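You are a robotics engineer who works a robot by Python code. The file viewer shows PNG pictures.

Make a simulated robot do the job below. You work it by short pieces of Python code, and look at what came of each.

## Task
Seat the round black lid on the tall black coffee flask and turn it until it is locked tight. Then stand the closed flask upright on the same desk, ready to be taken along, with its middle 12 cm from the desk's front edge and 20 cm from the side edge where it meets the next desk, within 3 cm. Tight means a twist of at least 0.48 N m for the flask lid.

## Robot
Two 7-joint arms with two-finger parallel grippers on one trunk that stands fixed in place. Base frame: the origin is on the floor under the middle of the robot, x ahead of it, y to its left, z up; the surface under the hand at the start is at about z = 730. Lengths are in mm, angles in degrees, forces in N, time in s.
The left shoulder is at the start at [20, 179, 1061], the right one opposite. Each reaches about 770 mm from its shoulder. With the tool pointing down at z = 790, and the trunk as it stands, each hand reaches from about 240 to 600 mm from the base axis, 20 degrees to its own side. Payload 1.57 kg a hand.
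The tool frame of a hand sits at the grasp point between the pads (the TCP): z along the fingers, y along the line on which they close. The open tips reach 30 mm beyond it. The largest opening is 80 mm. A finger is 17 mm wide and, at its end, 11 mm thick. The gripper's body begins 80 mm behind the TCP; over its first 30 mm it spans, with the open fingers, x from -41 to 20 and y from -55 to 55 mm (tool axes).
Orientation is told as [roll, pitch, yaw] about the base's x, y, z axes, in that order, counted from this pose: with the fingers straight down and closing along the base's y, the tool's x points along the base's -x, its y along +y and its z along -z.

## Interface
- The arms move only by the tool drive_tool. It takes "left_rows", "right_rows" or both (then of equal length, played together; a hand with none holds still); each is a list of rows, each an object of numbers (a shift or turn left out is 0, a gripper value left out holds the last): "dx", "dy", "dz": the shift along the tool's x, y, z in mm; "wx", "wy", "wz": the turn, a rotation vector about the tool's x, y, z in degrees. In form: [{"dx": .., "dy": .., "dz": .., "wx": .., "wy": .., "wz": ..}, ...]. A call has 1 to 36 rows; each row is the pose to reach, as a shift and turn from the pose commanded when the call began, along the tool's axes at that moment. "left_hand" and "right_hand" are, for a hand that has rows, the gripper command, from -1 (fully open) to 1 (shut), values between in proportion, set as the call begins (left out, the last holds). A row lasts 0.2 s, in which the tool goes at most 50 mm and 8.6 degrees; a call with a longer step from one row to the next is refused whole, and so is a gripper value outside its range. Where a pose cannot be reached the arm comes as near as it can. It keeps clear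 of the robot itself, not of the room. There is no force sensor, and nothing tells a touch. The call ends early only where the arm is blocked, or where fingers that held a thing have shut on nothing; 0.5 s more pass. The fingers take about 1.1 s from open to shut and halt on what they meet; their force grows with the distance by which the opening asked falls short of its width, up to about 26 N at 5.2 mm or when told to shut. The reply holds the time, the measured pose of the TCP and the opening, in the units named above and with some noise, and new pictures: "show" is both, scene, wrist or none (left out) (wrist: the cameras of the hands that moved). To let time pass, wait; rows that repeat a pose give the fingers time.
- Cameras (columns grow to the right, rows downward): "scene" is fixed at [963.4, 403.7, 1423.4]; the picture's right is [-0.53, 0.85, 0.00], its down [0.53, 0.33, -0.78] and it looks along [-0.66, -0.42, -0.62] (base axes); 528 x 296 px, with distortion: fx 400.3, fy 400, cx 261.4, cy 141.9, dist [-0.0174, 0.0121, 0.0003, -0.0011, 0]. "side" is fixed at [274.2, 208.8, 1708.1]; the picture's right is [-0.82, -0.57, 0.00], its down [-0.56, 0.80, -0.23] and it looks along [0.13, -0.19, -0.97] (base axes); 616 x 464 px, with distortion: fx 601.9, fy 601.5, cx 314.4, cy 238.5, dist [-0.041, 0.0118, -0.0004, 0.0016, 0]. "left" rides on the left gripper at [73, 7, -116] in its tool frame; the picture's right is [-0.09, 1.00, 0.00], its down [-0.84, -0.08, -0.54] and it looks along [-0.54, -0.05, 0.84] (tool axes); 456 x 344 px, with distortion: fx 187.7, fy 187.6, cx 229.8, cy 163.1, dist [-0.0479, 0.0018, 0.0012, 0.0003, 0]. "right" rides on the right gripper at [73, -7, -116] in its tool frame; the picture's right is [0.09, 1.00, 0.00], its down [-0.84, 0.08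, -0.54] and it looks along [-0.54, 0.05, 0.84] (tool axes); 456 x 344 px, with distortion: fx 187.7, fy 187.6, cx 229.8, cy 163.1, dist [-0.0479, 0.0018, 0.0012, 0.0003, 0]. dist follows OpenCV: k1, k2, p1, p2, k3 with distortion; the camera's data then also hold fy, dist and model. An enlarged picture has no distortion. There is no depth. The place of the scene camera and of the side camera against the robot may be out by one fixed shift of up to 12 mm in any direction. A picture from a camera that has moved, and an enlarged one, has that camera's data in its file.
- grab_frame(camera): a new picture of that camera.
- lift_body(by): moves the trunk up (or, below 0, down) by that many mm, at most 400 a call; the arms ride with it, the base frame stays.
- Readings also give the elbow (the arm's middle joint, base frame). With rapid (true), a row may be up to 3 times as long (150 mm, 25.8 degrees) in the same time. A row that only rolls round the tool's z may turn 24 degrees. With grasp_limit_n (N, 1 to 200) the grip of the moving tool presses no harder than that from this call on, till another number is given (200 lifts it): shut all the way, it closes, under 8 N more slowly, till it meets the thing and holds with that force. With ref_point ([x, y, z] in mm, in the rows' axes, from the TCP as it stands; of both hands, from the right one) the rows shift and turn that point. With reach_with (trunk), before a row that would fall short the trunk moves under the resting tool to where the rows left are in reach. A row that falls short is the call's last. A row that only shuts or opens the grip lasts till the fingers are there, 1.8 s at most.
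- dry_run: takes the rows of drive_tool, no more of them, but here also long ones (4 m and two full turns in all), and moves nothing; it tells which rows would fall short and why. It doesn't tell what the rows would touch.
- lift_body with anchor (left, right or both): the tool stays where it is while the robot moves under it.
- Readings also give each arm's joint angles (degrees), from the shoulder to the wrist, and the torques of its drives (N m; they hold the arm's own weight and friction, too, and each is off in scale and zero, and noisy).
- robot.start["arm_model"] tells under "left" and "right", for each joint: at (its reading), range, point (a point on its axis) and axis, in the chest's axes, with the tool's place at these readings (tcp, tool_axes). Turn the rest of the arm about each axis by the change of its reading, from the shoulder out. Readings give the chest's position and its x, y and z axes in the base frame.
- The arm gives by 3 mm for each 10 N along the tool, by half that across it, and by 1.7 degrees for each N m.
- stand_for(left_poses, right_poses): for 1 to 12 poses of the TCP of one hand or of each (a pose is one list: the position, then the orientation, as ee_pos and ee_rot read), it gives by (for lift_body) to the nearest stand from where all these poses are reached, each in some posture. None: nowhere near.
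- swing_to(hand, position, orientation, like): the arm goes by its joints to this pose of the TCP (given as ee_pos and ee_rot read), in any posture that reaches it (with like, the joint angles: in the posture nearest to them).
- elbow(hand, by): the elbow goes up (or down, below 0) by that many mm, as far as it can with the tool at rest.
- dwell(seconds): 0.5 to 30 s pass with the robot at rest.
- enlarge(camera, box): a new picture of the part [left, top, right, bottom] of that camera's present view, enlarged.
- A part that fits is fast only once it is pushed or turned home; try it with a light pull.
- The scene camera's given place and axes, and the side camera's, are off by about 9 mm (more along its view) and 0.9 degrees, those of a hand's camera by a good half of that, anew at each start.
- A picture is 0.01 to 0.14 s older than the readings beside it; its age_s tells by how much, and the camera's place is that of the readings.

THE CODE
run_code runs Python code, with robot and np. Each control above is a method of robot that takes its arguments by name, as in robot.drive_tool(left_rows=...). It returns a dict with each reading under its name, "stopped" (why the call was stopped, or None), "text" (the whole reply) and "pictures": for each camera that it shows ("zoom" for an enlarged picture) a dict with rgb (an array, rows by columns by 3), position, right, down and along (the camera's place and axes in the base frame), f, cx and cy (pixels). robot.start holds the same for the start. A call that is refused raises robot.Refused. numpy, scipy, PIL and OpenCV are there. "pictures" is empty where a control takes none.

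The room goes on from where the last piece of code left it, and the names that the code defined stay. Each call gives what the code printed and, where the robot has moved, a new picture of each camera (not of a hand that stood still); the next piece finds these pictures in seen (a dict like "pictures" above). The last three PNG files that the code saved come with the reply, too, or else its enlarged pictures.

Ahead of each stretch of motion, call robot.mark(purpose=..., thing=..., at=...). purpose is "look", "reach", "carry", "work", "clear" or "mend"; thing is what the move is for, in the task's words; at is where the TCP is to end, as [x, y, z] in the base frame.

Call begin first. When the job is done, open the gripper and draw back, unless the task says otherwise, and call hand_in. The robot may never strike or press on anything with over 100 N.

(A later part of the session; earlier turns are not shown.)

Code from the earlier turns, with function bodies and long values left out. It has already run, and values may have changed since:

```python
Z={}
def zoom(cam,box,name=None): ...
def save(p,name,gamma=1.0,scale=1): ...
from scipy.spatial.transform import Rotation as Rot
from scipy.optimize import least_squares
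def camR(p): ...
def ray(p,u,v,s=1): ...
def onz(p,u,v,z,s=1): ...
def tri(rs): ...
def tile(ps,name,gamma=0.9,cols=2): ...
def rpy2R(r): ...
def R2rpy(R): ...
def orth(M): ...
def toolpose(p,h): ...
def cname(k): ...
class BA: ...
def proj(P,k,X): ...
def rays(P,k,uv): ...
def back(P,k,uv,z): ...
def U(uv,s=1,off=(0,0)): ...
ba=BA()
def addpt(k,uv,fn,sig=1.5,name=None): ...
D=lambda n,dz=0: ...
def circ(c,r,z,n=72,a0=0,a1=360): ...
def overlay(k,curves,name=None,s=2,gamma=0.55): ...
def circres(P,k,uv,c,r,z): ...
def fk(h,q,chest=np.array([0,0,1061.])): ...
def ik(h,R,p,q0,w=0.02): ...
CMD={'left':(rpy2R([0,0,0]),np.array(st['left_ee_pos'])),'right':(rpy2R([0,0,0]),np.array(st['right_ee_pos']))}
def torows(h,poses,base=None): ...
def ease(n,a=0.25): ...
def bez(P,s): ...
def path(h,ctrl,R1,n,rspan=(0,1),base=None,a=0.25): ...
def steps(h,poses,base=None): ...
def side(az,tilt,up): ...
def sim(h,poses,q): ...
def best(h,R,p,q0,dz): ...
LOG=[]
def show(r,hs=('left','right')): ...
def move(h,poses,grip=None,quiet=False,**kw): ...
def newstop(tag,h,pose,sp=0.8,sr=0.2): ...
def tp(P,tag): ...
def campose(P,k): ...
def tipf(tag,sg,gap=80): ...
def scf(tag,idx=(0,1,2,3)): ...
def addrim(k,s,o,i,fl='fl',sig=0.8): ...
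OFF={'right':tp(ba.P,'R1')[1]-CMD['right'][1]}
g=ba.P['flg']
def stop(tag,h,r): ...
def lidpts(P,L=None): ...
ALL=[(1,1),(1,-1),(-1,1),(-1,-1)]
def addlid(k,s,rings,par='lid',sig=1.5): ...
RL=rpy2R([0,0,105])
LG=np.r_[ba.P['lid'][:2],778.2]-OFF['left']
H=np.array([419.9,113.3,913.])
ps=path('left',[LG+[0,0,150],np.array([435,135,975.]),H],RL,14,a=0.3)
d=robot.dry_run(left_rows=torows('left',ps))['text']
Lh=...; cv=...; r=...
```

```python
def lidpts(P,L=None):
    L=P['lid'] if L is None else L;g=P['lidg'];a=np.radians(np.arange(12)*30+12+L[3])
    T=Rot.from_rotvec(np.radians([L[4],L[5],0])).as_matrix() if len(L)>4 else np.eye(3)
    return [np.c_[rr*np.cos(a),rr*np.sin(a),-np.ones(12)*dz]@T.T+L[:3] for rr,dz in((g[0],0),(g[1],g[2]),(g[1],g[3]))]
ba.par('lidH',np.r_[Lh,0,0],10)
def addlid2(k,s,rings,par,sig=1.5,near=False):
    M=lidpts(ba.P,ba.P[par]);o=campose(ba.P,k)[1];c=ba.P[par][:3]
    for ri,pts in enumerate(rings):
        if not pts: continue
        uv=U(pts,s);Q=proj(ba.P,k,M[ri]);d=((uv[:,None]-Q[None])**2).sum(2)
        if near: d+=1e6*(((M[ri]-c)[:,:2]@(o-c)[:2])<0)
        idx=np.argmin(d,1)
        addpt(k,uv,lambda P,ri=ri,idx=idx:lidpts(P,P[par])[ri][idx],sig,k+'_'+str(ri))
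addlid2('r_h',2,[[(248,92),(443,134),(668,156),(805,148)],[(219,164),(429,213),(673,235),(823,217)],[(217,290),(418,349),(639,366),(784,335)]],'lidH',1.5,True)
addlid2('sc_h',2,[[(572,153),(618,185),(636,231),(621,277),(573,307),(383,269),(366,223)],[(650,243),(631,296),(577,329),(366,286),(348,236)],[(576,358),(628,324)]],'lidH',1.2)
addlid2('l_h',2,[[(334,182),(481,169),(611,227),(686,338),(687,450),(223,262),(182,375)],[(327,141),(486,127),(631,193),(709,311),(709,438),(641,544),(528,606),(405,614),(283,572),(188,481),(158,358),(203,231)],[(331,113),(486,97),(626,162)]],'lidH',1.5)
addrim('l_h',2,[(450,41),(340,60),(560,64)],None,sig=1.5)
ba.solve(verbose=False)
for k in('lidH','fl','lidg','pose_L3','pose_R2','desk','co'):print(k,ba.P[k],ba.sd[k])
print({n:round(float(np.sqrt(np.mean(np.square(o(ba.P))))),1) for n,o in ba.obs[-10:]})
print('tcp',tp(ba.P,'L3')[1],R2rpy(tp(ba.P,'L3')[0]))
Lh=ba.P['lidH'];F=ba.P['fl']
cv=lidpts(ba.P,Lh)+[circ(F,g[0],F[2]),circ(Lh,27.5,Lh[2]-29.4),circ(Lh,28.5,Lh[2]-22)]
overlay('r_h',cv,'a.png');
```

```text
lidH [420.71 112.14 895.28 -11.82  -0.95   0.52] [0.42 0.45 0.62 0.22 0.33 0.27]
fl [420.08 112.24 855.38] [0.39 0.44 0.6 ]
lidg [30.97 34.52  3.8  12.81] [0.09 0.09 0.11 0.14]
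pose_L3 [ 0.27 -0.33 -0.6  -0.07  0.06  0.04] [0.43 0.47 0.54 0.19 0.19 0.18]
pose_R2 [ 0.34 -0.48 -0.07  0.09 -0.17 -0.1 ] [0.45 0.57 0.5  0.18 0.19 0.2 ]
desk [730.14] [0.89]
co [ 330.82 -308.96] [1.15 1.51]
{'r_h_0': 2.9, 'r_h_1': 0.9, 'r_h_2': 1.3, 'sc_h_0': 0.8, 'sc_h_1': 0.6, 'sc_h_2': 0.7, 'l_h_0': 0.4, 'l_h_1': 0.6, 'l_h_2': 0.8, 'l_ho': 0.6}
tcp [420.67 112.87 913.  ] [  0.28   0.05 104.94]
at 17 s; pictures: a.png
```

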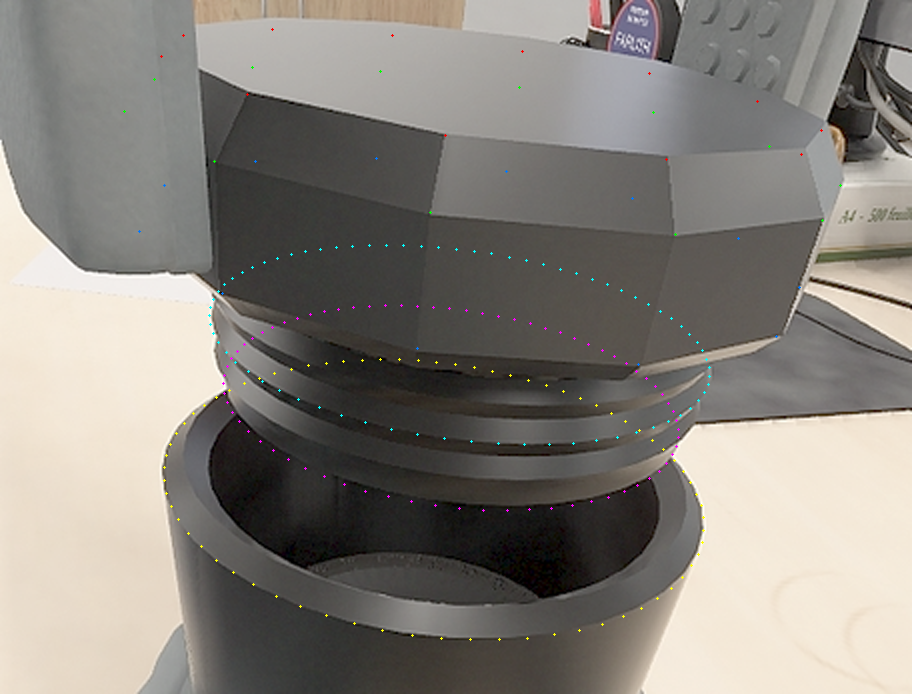

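```python
C=np.array([419.3,113.4,894.])
robot.mark(purpose="carry",thing="round black lid",at=C.tolist())
r=move('left',path('left',[np.r_[C[:2],908.],C],RL,5,a=0.35));show(r,('right',))
p=zoom('right',[140,20,340,170],'r_s1');p['tag']='R2';save(p,'a.png',0.55,2)
```

```text
t 18.4 stopped None chest [-0.4, 0.5, 1062.1]
left [419.1, 114.5, 892.7] [0.1, -0.1, 104.9] gap 65.7 
  q [91.1, 37.4, -83.4, 98.7, 92.1, -97.2, 166.3] 
  tau [10.51, 0.52, 5.48, 0.48, -0.07, 0.09, 0.02] elbow [267.4, 333.0, 1069.7] 
  cmd [419.3 113.4 894. ] [  0.   0. 105.]
t 18.4 stopped None chest [-0.4, 0.5, 1062.1]
right [419.7, 112.9, 801.5] [0.1, 75.1, -110.0] gap 69.6 
  q [47.6, 32.1, -76.1, 100.5, -103.7, 12.2, -23.6] 
  tau [12.0, 0.01, 4.64, 2.9, 0.11, -0.56, 0.24] elbow [218.3, -309.5, 891.2] 
  cmd [421.08 111.48 799.75] [   0.   75. -110.]
at 18 s; pictures: scene, left, side, a.png
```

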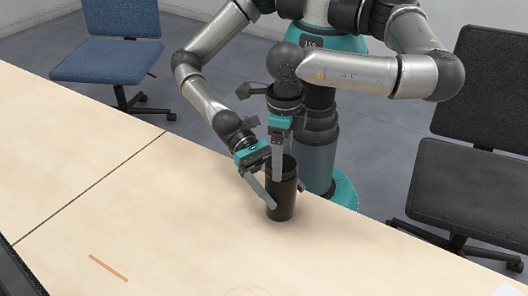

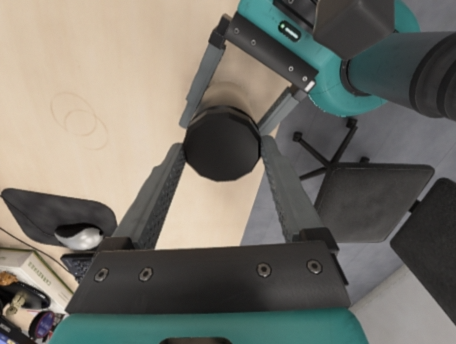

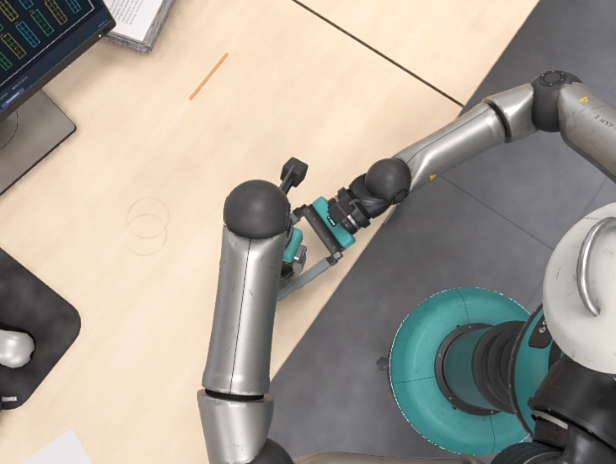

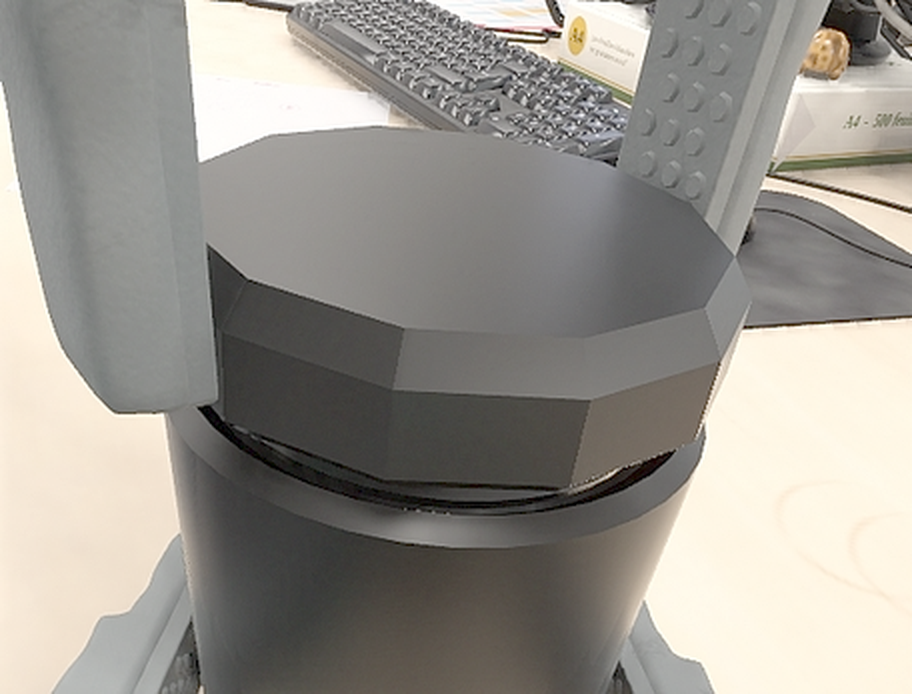

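```python
def fitlid(k,s,rings,L0,far=None):
    P=dict(ba.P);L=np.array(L0,float);o=campose(P,k)[1]
    def res(L):
        M=lidpts(P,L);out=[]
        for ri,pts in enumerate(rings):
            if not pts: continue
            uv=U(pts,s);Q=proj(P,k,M[ri]);d=((uv[:,None]-Q[None])**2).sum(2)
            if ri: d+=1e6*(((M[ri]-L[:3])[:,:2]@(o-L[:3])[:2])<0)
            out.append((Q[np.argmin(d,1)]-uv).ravel())
        return np.concatenate(out)
    x=least_squares(res,L,loss='soft_l1');print('lid',x.x,'rms',np.sqrt(np.mean(x.fun**2)));return x.x
Ls=fitlid('r_s1',2,[[(247,279),(403,328),(584,337),(707,308),(736,258),(693,204),(376,126),(272,135)],[(224,332),(394,390),(590,400),(721,361),(751,299)],[(226,420),(387,480),(572,488),(698,443)]],[420,113,874.5,-11.8,0,0])
fitlid('r_h',2,[[(248,92),(443,134),(668,156),(805,148),(268,18),(392,22),(523,38),(826,123)],[(219,164),(429,213),(673,235),(823,217)],[(217,290),(418,349),(639,366),(784,335)]],Lh)
overlay('r_s1',lidpts(ba.P,Ls)+[circ(F,g[0],F[2]),circ(F,32.3,F[2]+2)],'a.png');
```

```text
lid [419.89 112.02 875.54 -12.22  -0.09  -0.02] rms 1.0248197376663384
lid [420.44 111.64 895.95 -11.75  -0.03   0.03] rms 1.1670690010749745
at 18 s; pictures: a.png
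```

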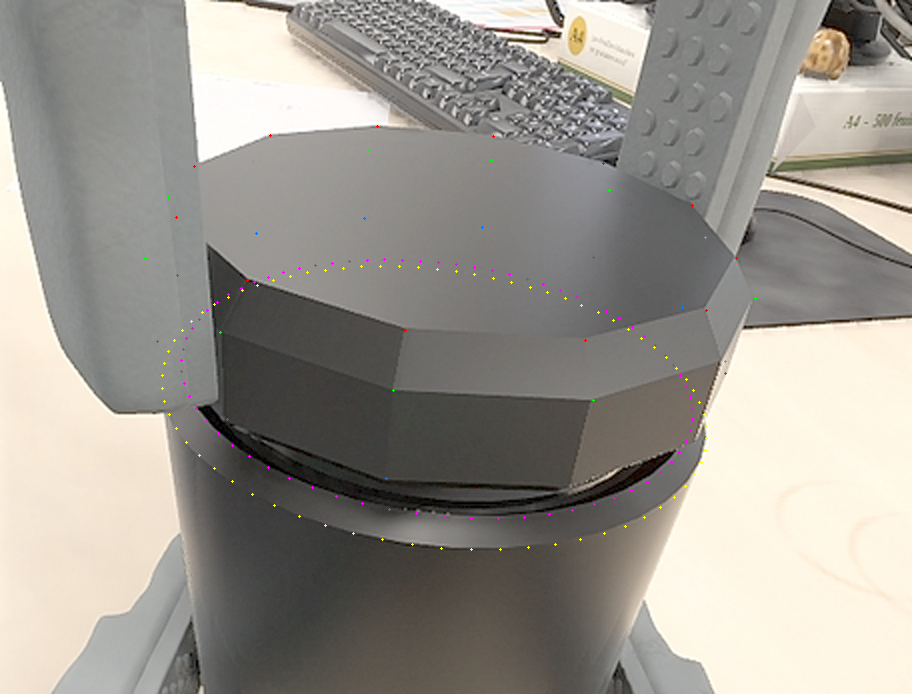

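```python
ECC=np.array([0.85,0.1,0]);TURN=0
def screw(deg,n,dz,press=0,a=0.2):
    global TURN
    Rc,pc=CMD['left'];rows=[];poses=[]
    for s in ease(n,a):
        Rz=Rot.from_euler('z',deg*s,degrees=True).as_matrix()
        d=ECC-Rz@ECC+[0,0,dz*s+press*min(1,deg*s/20)]
        rows.append(dict(dx=round(d[0],3),dy=round(d[1],3),dz=round(d[2],3),wz=round(deg*s,3)));poses.append((Rc@Rz,pc+Rc@d))
    r=robot.drive_tool(left_rows=rows);CMD['left']=poses[-1];TURN+=deg;LOG.append(r)
    if r['stopped']:print('STOPPED',r['text'])
    print('turn',TURN);show(r);return r
zoom('right',[170,130,290,220],'r_body0')
robot.mark(purpose="work",thing="round black lid",at=[420.0,112.0,889.0])
try: r=screw(210,16,2.2,press=2.5)
except robot.Refused as e:
    print('refused',e); r=screw(210,28,2.2,press=2.5,a=0.1)
p=zoom('right',[140,20,340,170],'r_s2');p['tag']='R2';save(p,'a.png',0.55,2)
```

```text
turn 210
t 21.9 stopped None chest [-0.3, -0.1, 1059.2]
left [421.1, 111.3, 889.7] [0.2, 0.1, -104.7] gap 65.7 
  q [89.1, 37.3, -81.3, 99.3, 90.4, -98.1, -42.9] 
  tau [10.11, -1.49, 5.56, 1.57, 0.39, 0.08, -0.13] elbow [270.2, 333.1, 1059.4] 
  cmd [419.11 111.76 889.3 ] [   0.    0. -105.]
right [420.6, 113.1, 801.7] [0.4, 75.2, -109.8] gap 69.6 
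  q [47.3, 32.2, -75.8, 100.7, -104.4, 12.3, -23.1] 
  tau [11.6, 1.21, 4.87, 2.28, 0.11, -0.67, 0.24] elbow [217.5, -310.0, 888.7] 
  cmd [421.08 111.48 799.75] [   0.   75. -110.]
at 22 s; pictures: scene, left, side, a.png
```

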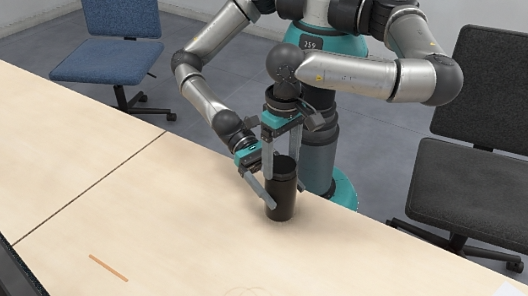

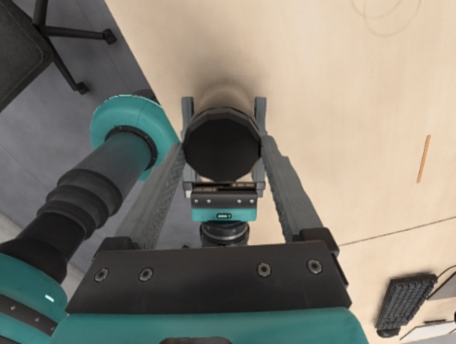

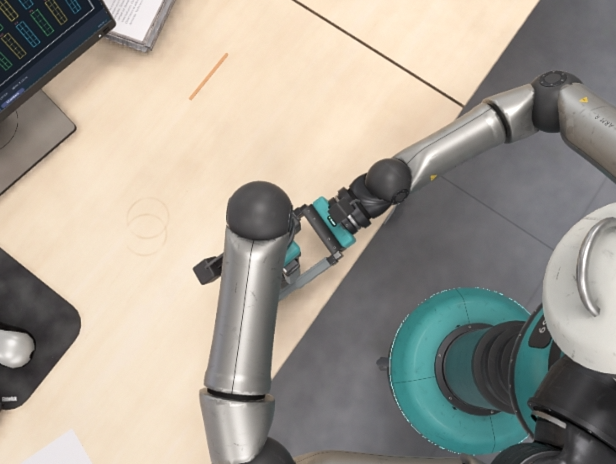

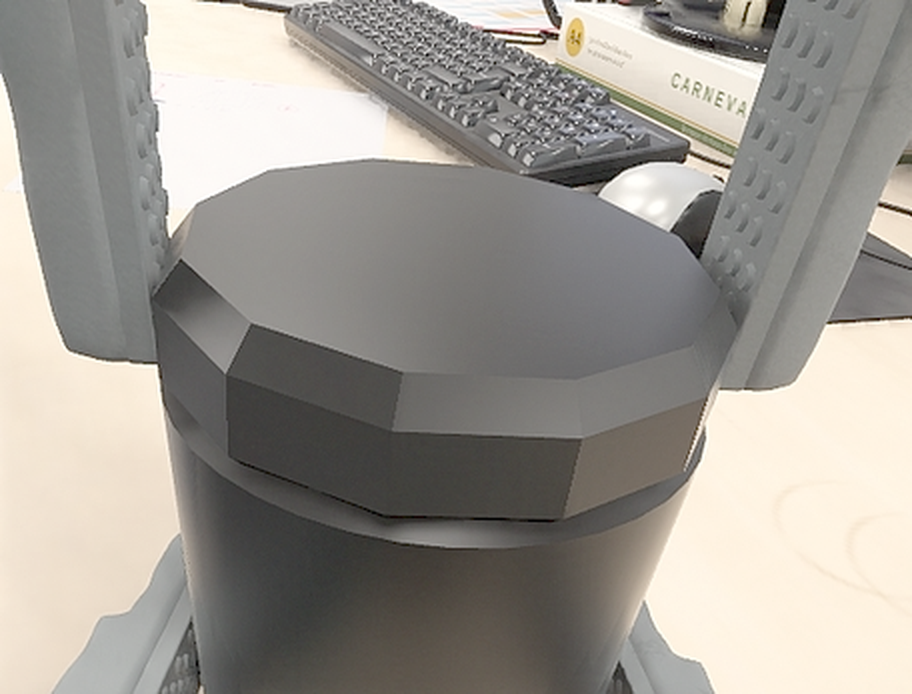

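```python
Ls2=fitlid('r_s2',2,[[(181,260),(250,324),(402,372),(578,380),(696,345),(722,292),(682,238),(372,158),(269,170),(197,203)],[(152,301),(228,374),(393,432),(582,438),(709,396)],[(228,457),(386,516),(565,519),(687,471),(163,385)]],[420,112,872,-11.8,0,0])
```

```text
lid [419.78 111.75 871.71 -11.77  -0.18  -0.34] rms 1.0431382509093905
at 22 s; pictures: none, as the robot has not moved
```

```python
r=screw(60,7,0.7,a=0.3)
p=zoom('right',[140,20,340,170],'r_s3');p['tag']='R2';save(p,'a.png',0.55,2)
```

```text
turn 270
t 23.5 stopped None chest [-0.4, 0.2, 1061.8]
left [420.5, 112.2, 888.7] [0.3, 0.1, -163.8] gap 65.7 
  q [88.5, 37.3, -80.8, 99.1, 90.0, -98.1, -102.1] 
  tau [10.06, -0.14, 5.5, 2.4, 0.74, -0.59, -0.76] elbow [268.1, 335.3, 1056.6] 
  cmd [418.58 112.43 888.6 ] [   0.    0. -165.]
right [420.3, 112.1, 801.9] [0.8, 75.2, -110.1] gap 69.6 
  q [46.1, 31.9, -74.6, 100.7, -107.6, 12.7, -20.8] 
  tau [10.98, 2.72, 5.22, -0.56, -0.27, -0.1, 0.26] elbow [218.3, -309.2, 883.6] 
  cmd [421.08 111.48 799.75] [   0.   75. -110.]
at 23 s; pictures: scene, left, side, a.png
```

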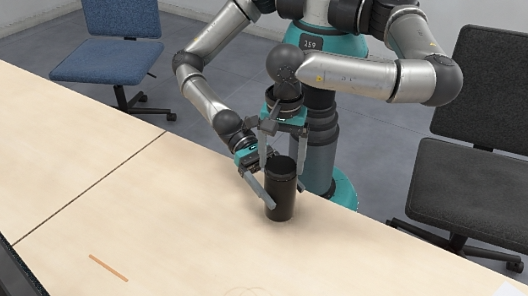

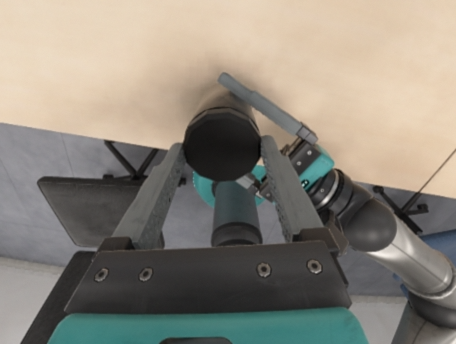

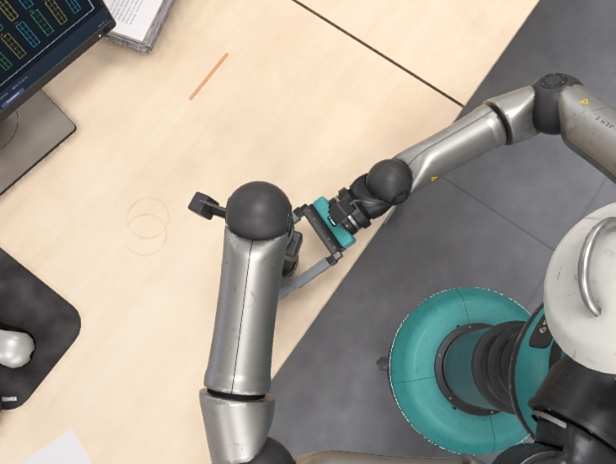

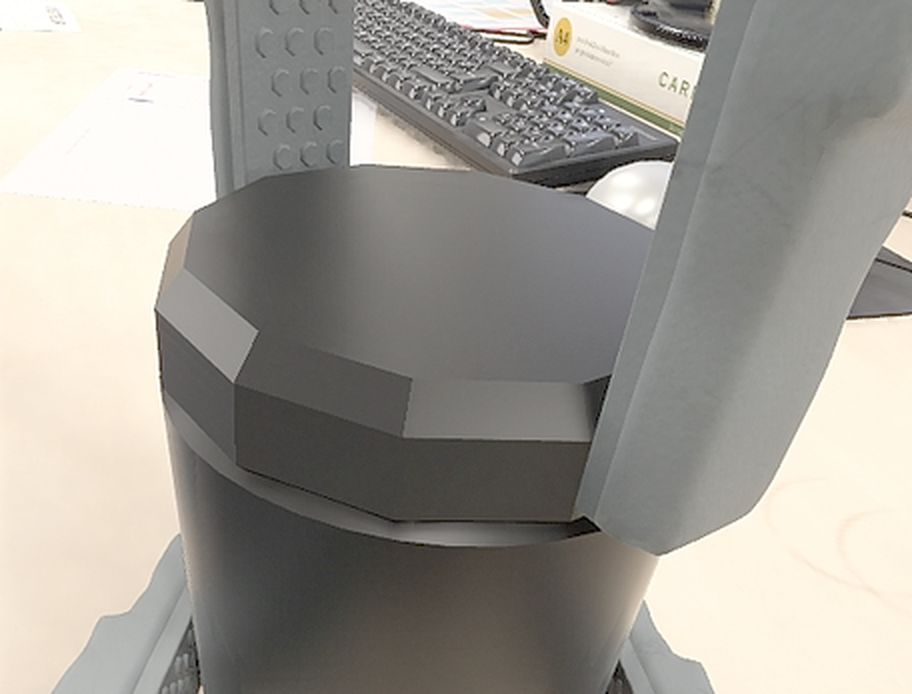

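```python
Ls3=fitlid('r_s3',2,[[(184,268),(258,331),(412,378),(586,382),(360,164),(260,178),(194,211)],[(155,310),(236,381),(404,436),(591,441)],[(236,465),(396,521),(575,519),(164,393)]],[420,112,871,-11,0,0])
zoom('side',[244,236,324,296],'sd_t1');zoom('left',[175,75,275,150],'l_t1');zoom('right',[170,130,290,220],'r_body1')
tile([Z['sd_t1'],Z['l_t1'],Z['r_body0'],Z['r_body1']],'a.png',0.55)
```

```text
lid [419.73 112.   871.13  -9.68  -0.46  -0.23] rms 1.1783659936619513
a.png 616 462
at 23 s; pictures: a.png
```

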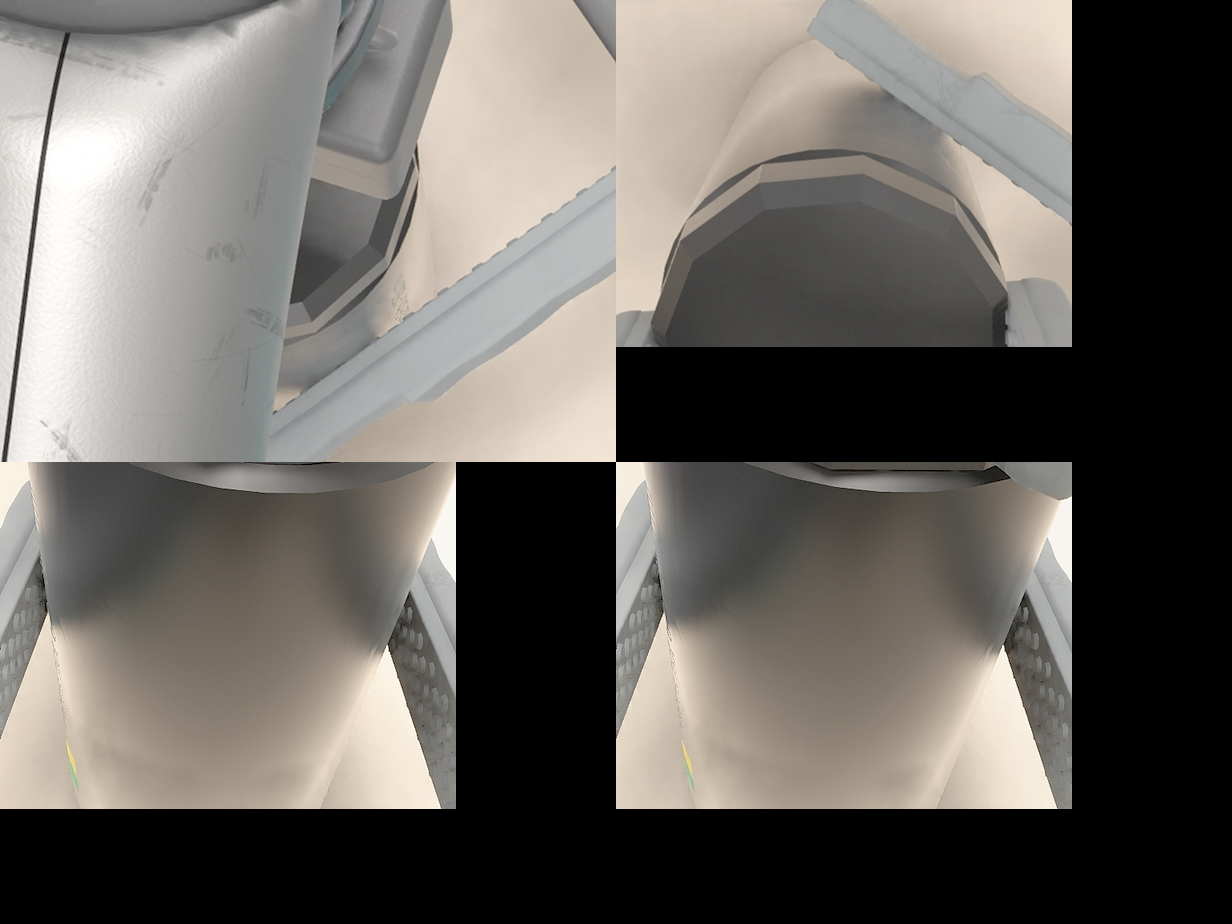

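```python
r=screw(7,3,0.05,a=0.3)
p=zoom('right',[140,20,340,170],'r_s4');p['tag']='R2';save(p,'a.png',0.55,2)
zoom('right',[170,130,290,220],'r_body2');zoom('side',[244,236,324,296],'sd_t2')
tile([Z['sd_t1'],Z['sd_t2'],Z['r_body1'],Z['r_body2']],'b.png',0.55)
```

```text
turn 277
t 24.3 stopped None chest [-0.3, 0.1, 1062.3]
left [420.0, 110.3, 887.8] [0.4, 0.3, -170.8] gap 65.7 
  q [88.9, 37.3, -81.6, 99.2, 90.3, -97.5, -109.0] 
  tau [10.41, -0.05, 4.44, 2.1, 0.62, -1.25, -0.82] elbow [266.2, 332.5, 1060.0] 
  cmd [418.57 112.53 888.55] [   0.    0. -172.]
right [421.5, 112.3, 801.1] [1.1, 75.0, -109.8] gap 69.8 
  q [46.1, 31.8, -74.6, 100.6, -107.8, 12.8, -20.8] 
  tau [11.46, 2.68, 4.14, -0.72, 0.05, -0.2, 0.21] elbow [214.6, -309.7, 885.3] 
  cmd [421.08 111.48 799.75] [   0.   75. -110.]
b.png 616 462
at 24 s; pictures: scene, left, side, a.png, b.png
```

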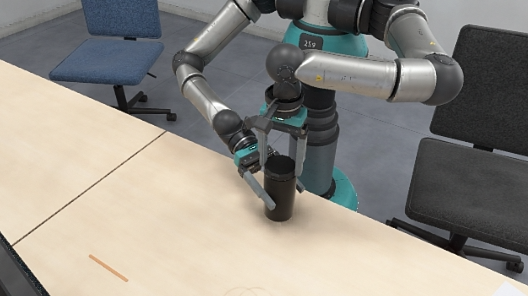

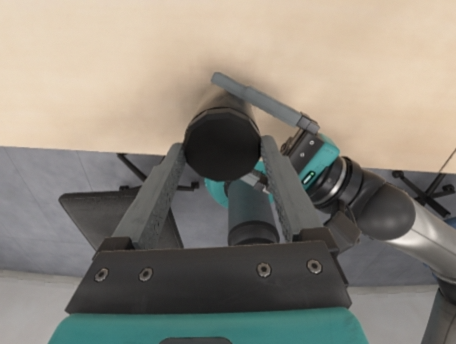

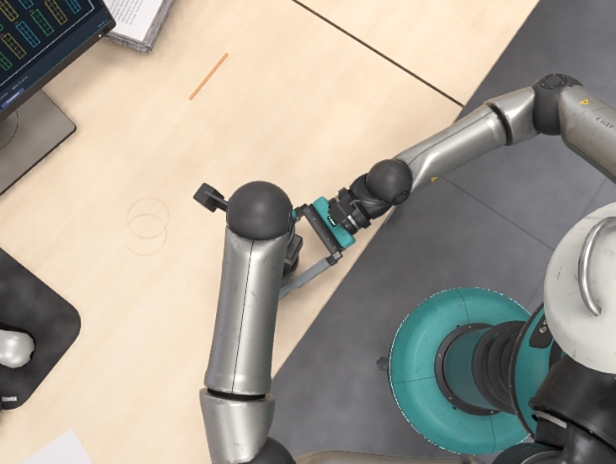

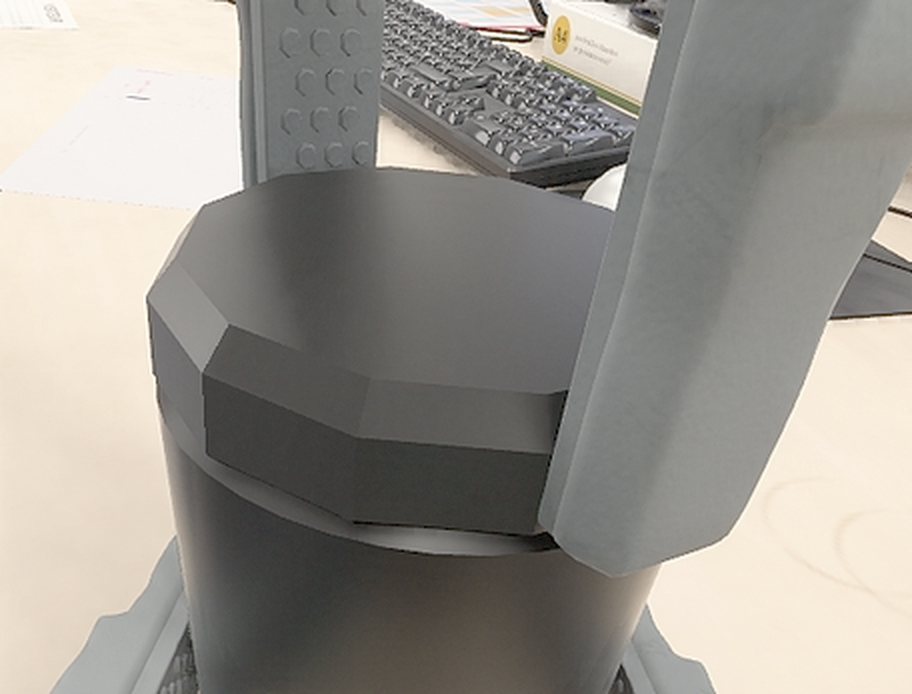

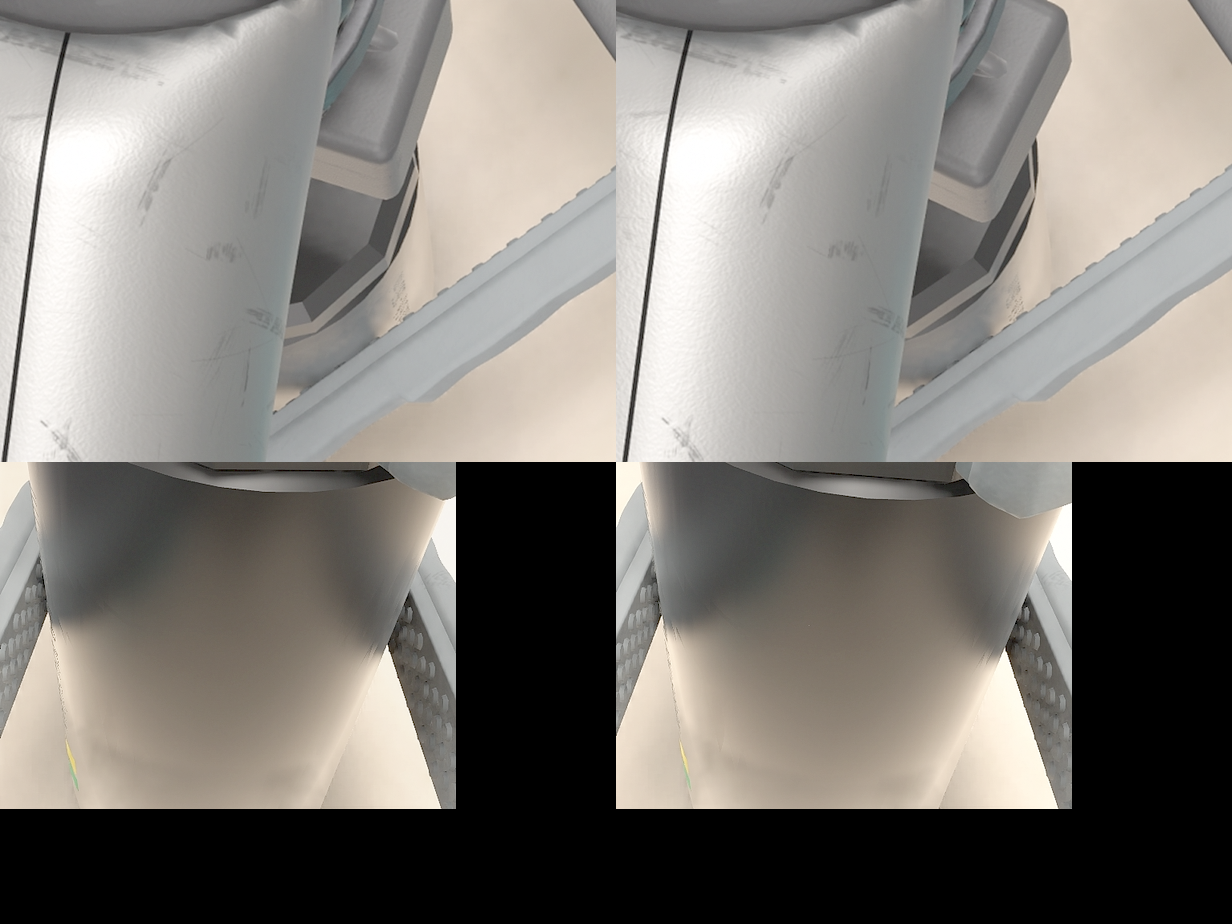

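```python
def jac(h,q,pt):
    R,p,_=fk(h,q);J=[]
    for i in range(7):
        qq=np.array(q,float);qq[i]+=0.01;R2,p2,_=fk(h,qq);w=Rot.from_matrix(orth(R2)@orth(R).T).as_rotvec()/np.radians(.01)
        v=(p2-p)/np.radians(.01)+np.cross(w,pt-p);J.append(np.r_[v/1000,w])
    return np.array(J)
pt=np.array([420,112,860.]);W=1/np.array([.7,.7,.3,.3,.08,.08,.05])
base={'left':np.mean([x['left_joint torques'] for x in LOG[5:7]],0),'right':np.mean([x['right_joint torques'] for x in LOG[2:7]],0)}
for x in LOG[-3:]:
    for h in('left','right'):
        J=jac(h,x[h+'_joint angles'],pt);print(x['time_s'],h,np.linalg.lstsq(J*W[:,None],(np.array(x[h+'_joint torques'])-base[h])*W,rcond=None)[0])
a=np.concatenate([Z[k]['rgb'][230:370,330:470] for k in('sd_t1','sd_t2')],1);save(a,'a.png',1.2,4)
```

```text
21.9 left [-2.42 -2.43  0.67  0.4  -0.16 -0.14]
21.9 right [ 1.66 -1.34 -0.91  0.03 -0.1   0.07]
23.5 left [-7.45  3.4   1.71 -0.53 -0.81 -0.77]
23.5 right [ 6.21  0.61 -3.32 -0.72 -0.22 -0.7 ]
24.3 left [-5.55  3.18  1.19  0.18 -0.15 -0.83]
24.3 right [10.79 -1.1  -8.3   0.99 -0.52  1.86]
at 24 s; pictures: a.png
```

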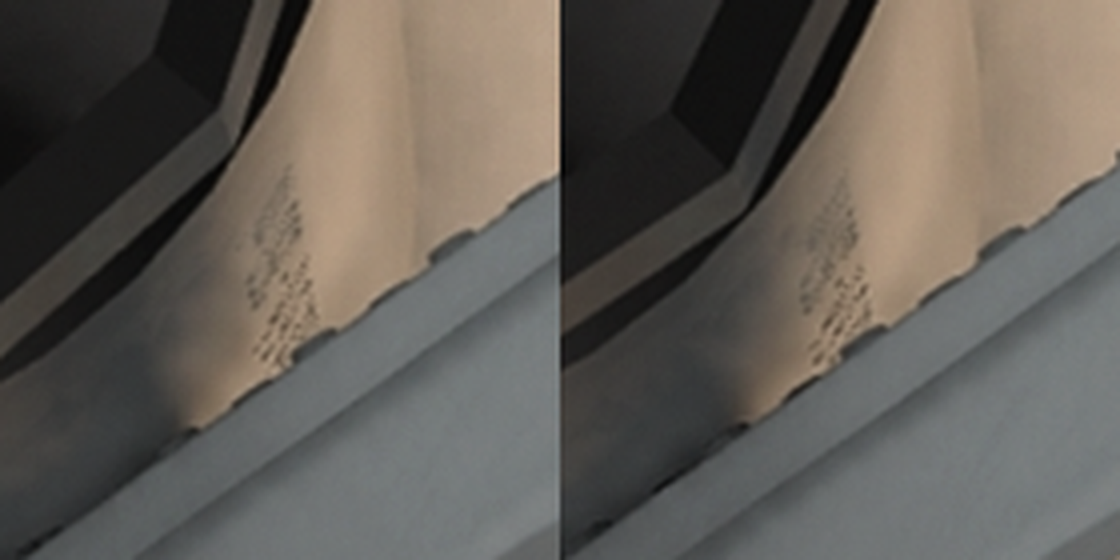

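```python
Rc,pc=CMD['left']
ps=[(Rc@Rot.from_euler('z',15*s,degrees=True).as_matrix(),pc+s*np.array([0.9,-0.6,-0.1])) for s in ease(4,0.3)]
r=move('left',ps);TURN+=15;show(r,('right',))
p=zoom('right',[140,20,340,170],'r_s5');p['tag']='R2';save(p,'a.png',0.55,2)
zoom('right',[170,130,290,220],'r_body3');zoom('side',[244,236,324,296],'sd_t3')
a=np.concatenate([Z[k]['rgb'][230:400,310:470] for k in('sd_t2','sd_t3')],1);save(a,'b.png',1.2,4)
tile([Z['r_body2'],Z['r_body3']],'c.png',0.55)
```

```text
t 25.4 stopped None chest [-0.2, 0.1, 1062.3]
left [421.5, 111.8, 887.6] [0.2, 0.4, 174.7] gap 65.7 
  q [88.6, 37.2, -81.1, 98.8, 90.0, -97.7, -123.7] 
  tau [10.05, -0.99, 5.3, 3.1, 1.12, -0.81, -1.09] elbow [265.3, 331.8, 1059.9] 
  cmd [419.47 111.93 888.45] [  0.   0. 173.]
t 25.4 stopped None chest [-0.2, 0.1, 1062.3]
right [421.5, 109.8, 800.7] [1.5, 75.5, -110.0] gap 69.7 
  q [45.5, 32.0, -74.1, 100.7, -108.7, 12.4, -20.3] 
  tau [11.84, 2.17, 4.33, 0.27, 0.05, 0.0, 0.2] elbow [213.9, -308.2, 886.2] 
  cmd [421.08 111.48 799.75] [   0.   75. -110.]
c.png 456 347
at 25 s; pictures: scene, left, side, a.png, b.png, c.png
```

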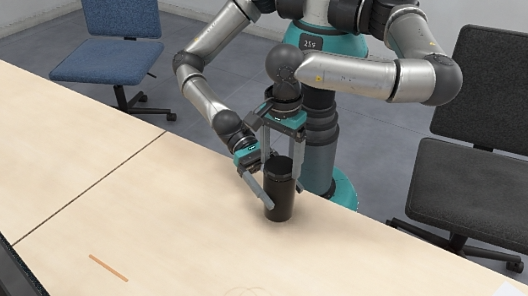

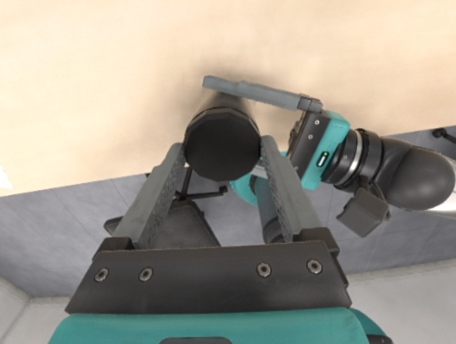

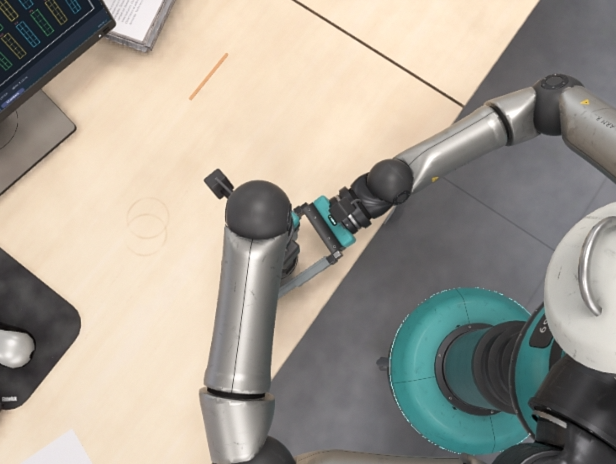

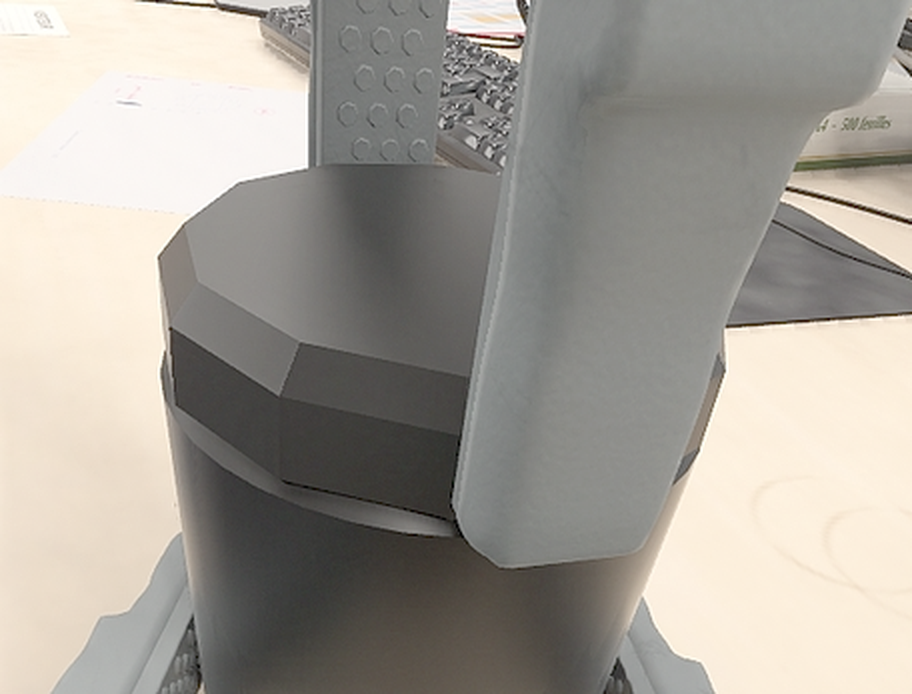

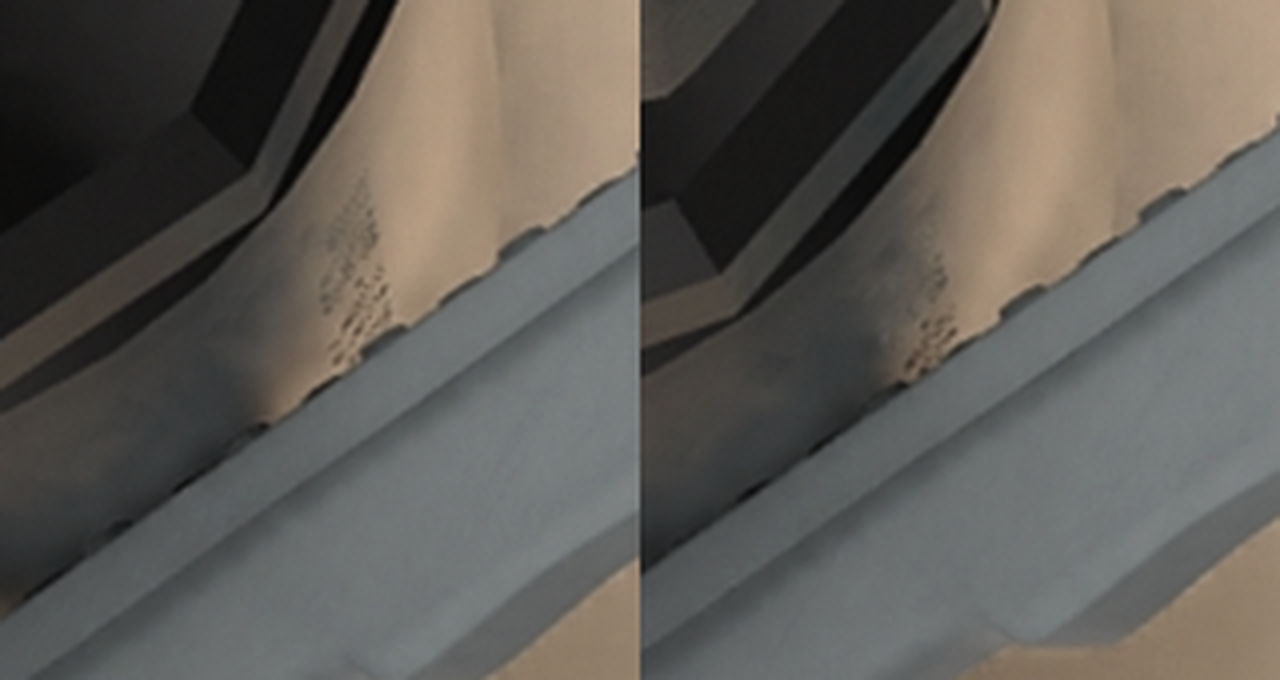

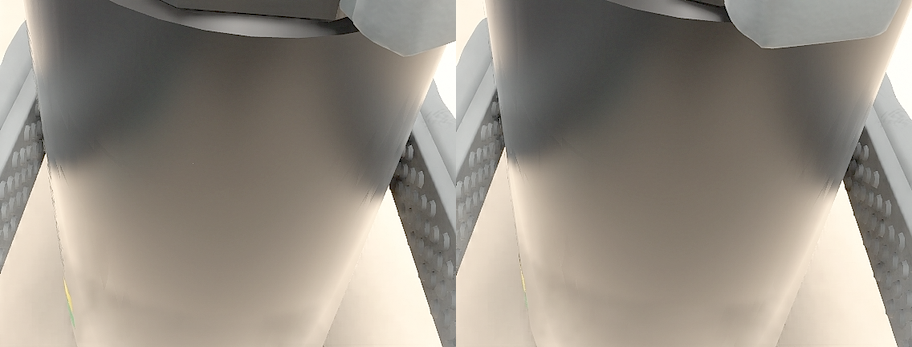

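```python
Rc,pc=CMD['left'];E=np.array([420,240,975.])
ps=path('left',[pc+[0,0,80],E],Rc,9,a=0.3)
print(robot.dry_run(left_rows=torows('left',ps))['text'],[(p-pc).round().tolist() for _,p in ps])
robot.mark(purpose="clear",thing="round black lid",at=E.tolist())
r=move('left',[CMD['left']],grip=-1,quiet=True);print(r['left_finger_gap'])
if r['left_finger_gap']>77:
    r=move('left',ps);show(r,('right',))
stop('R3','right',r)
p=zoom('right',[140,20,340,170],'r_s6');p['tag']='R3';save(p,'a.png',0.55,2)
zoom('side',[200,0,616,313],'sd_w');save(Z['sd_w'],'b.png',1,2)
print(back(ba.P,'sd_seam',U([(50,2),(420,230),(758,452),(603,692)],1.5),730))
print(back(ba.P,'sc_co',U([(72,295),(272,146),(527,254)]),730))
```

```text
every row is in reach [[0.0, 0.0, 5.0], [0.0, 2.0, 18.0], [0.0, 9.0, 37.0], [0.0, 23.0, 54.0], [0.0, 43.0, 68.0], [0.0, 70.0, 78.0], [0.0, 100.0, 84.0], [1.0, 121.0, 86.0], [1.0, 128.0, 87.0]]
79.4
t 28.2 stopped None chest [0.5, 1.3, 1059.9]
left [420.5, 239.8, 975.0] [0.0, 0.1, 173.0] gap 79.4 
  q [100.9, 52.7, -81.1, 94.1, 98.0, -107.0, -143.9] 
  tau [9.74, -1.7, 5.03, -0.27, -0.05, -0.01, 0.0] elbow [216.1, 391.1, 1103.4] 
  cmd [420. 240. 975.] [  0.   0. 173.]
t 28.2 stopped None chest [0.5, 1.3, 1059.9]
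right [420.0, 112.6, 800.4] [0.0, 75.1, -110.1] gap 69.4 
  q [47.5, 32.1, -76.2, 100.5, -103.5, 12.0, -23.8] 
  tau [12.11, -0.3, 4.77, 3.71, 0.17, -0.77, 0.22] elbow [217.8, -312.2, 891.0] 
  cmd [421.08 111.48 799.75] [   0.   75. -110.]
[[ 700.86 -309.23  730.  ]
 [ 506.81 -311.47  730.  ]
 [ 333.78 -308.17  730.  ]
 [ 328.84 -181.6   730.  ]]
[[ 449.38 -307.94  730.  ]
 [ 331.94 -307.9   730.  ]
 [ 331.2  -168.85  730.  ]]
at 28 s; pictures: scene, left, side, a.png, b.png
```

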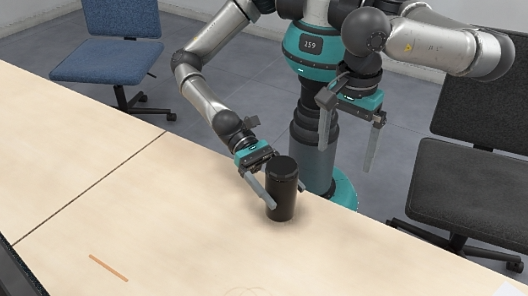

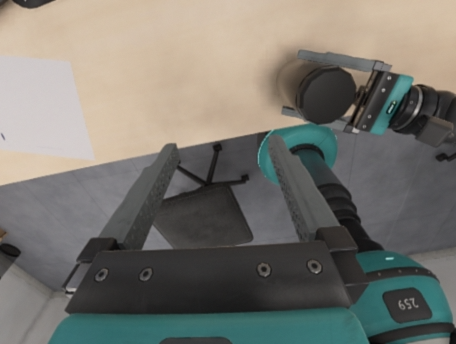

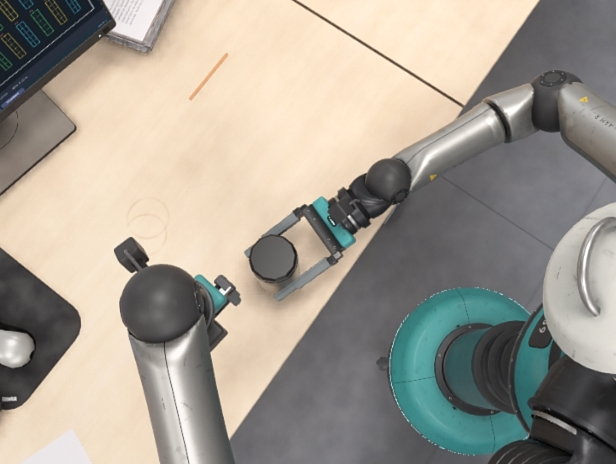

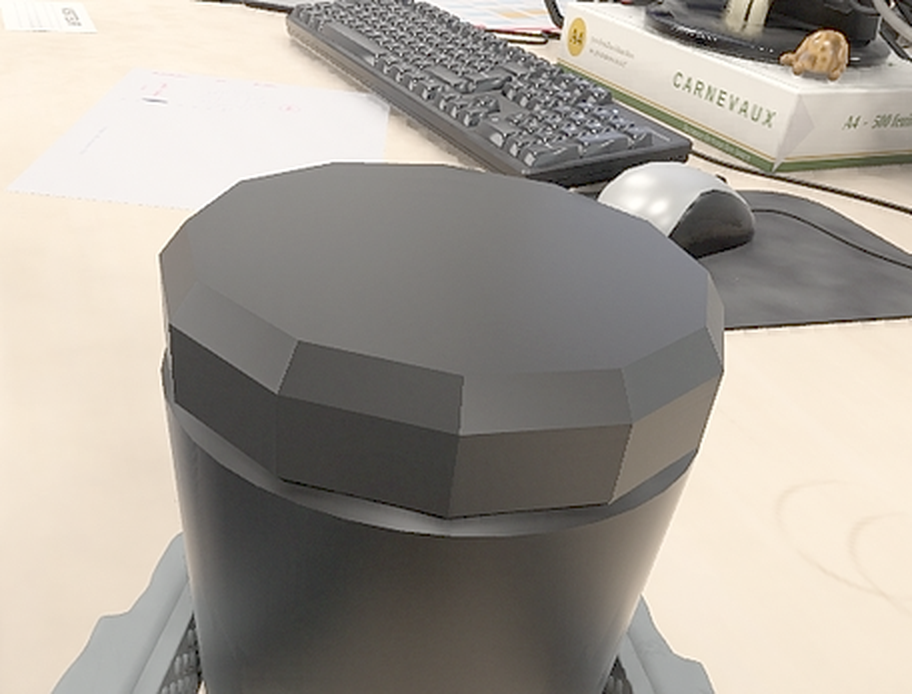

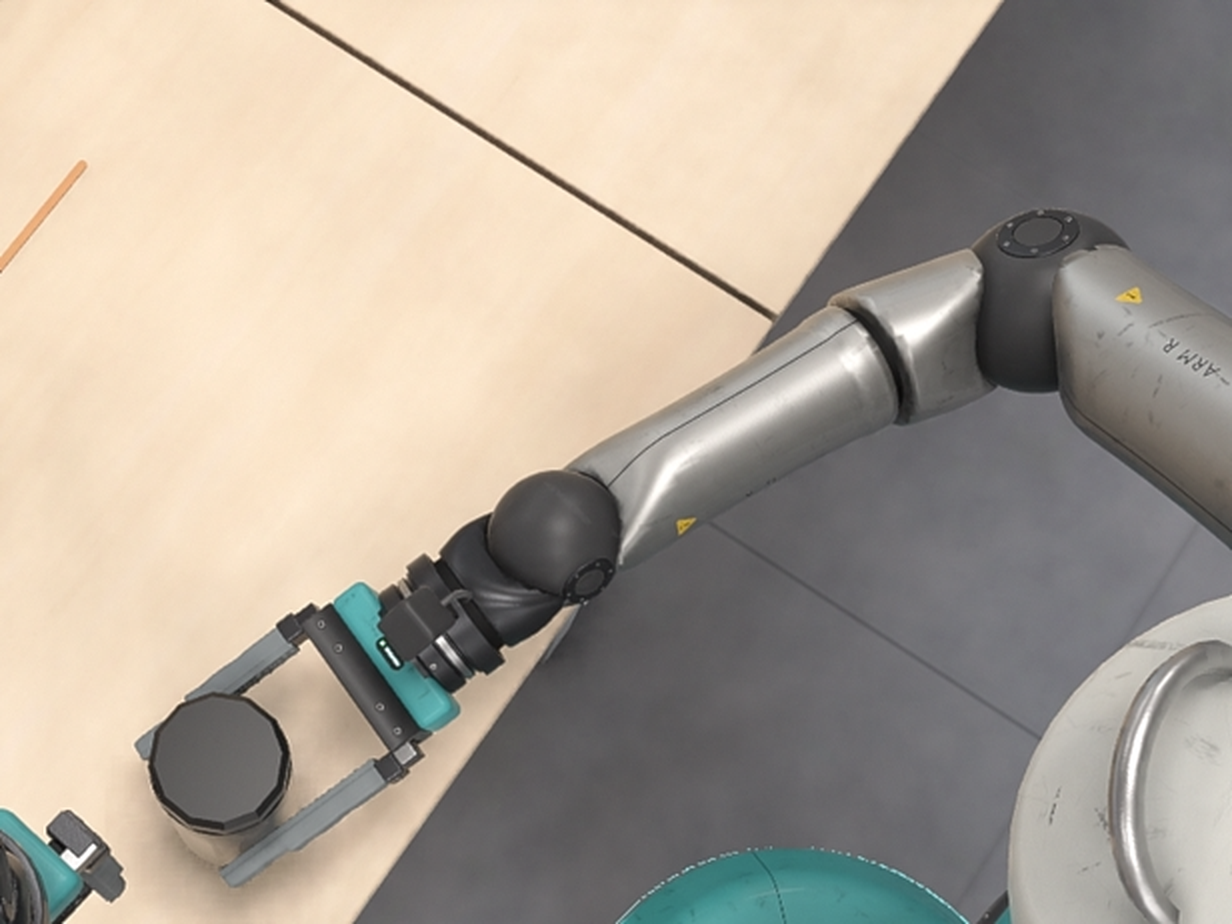

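```python
Ls6=fitlid('r_s6',2,[[(201,281),(297,341),(463,375),(620,369),(706,325),(710,269),(330,163),(238,183)],[(160,259),(169,325),(278,392),(462,435),(633,424),(723,371)],[(174,402),(279,479),(450,517),(613,502)]],[420,113,871,-1.5,0,0])
Rc,pc=CMD['right'];T=np.r_[np.array([450,-109.])+(pc[:2]-Ls6[:2]),pc[2]-0.5];R2_=side(62,15,1)
ps=path('right',[pc+[0,0,45],pc+[0,0,50],T+[0,0,50],T+[0,0,35],T],R2_,16,rspan=(0.2,0.8),a=0.3)
print(T,steps('right',ps),[p.round().tolist() for _,p in ps])
d=robot.dry_run(right_rows=torows('right',ps+[(R2_,T-110*R2_[:,2]+[0,0,20])]))['text'];print(d)
if d.startswith('every') and np.abs(Ls6[4:]).max()<2.5:
    robot.mark(purpose="carry",thing="closed flask",at=T.round(1).tolist())
    r=move('right',ps)
    stop('R4','right',r)
    p=zoom('right',[140,20,340,170],'r_s7');p['tag']='R4';save(p,'a.png',0.55,2)
    zoom('scene',[120,115,240,200],'sc_e');cv=[circ([450,-109],34.8,730.2),circ([450,-109],31,871)];overlay('sc_e',cv,'b.png')
```

```text
lid [420.35 113.91 869.9   -0.76  -0.42  -0.04] rms 1.0445532740259997
[ 450.74 -111.44  799.25] (np.float64(36.90543070338209), np.float64(1.1904761904761965)) [[421.0, 111.0, 802.0], [421.0, 111.0, 808.0], [421.0, 110.0, 816.0], [422.0, 106.0, 825.0], [424.0, 92.0, 834.0], [427.0, 68.0, 840.0], [431.0, 36.0, 843.0], [436.0, -0.0, 843.0], [441.0, -37.0, 841.0], [445.0, -69.0, 837.0], [448.0, -92.0, 830.0], [450.0, -106.0, 821.0], [451.0, -110.0, 812.0], [451.0, -111.0, 805.0], [451.0, -111.0, 801.0], [451.0, -111.0, 799.0]]
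every row is in reach
t 31.5 stopped None chest [0.5, 1.3, 1060.0]
right [449.2, -109.3, 800.2] [0.0, 75.2, -118.2] gap 69.4 
  q [24.4, 54.7, -42.6, 98.9, -51.5, 31.2, -78.0] 
  tau [10.44, 4.69, 6.25, 3.52, 0.84, -0.11, 0.17] elbow [113.4, -406.0, 901.2] 
  cmd [ 450.74 -111.44  799.25] [   0.   75. -118.]
at 32 s; pictures: scene, right, side, a.png, b.png
```

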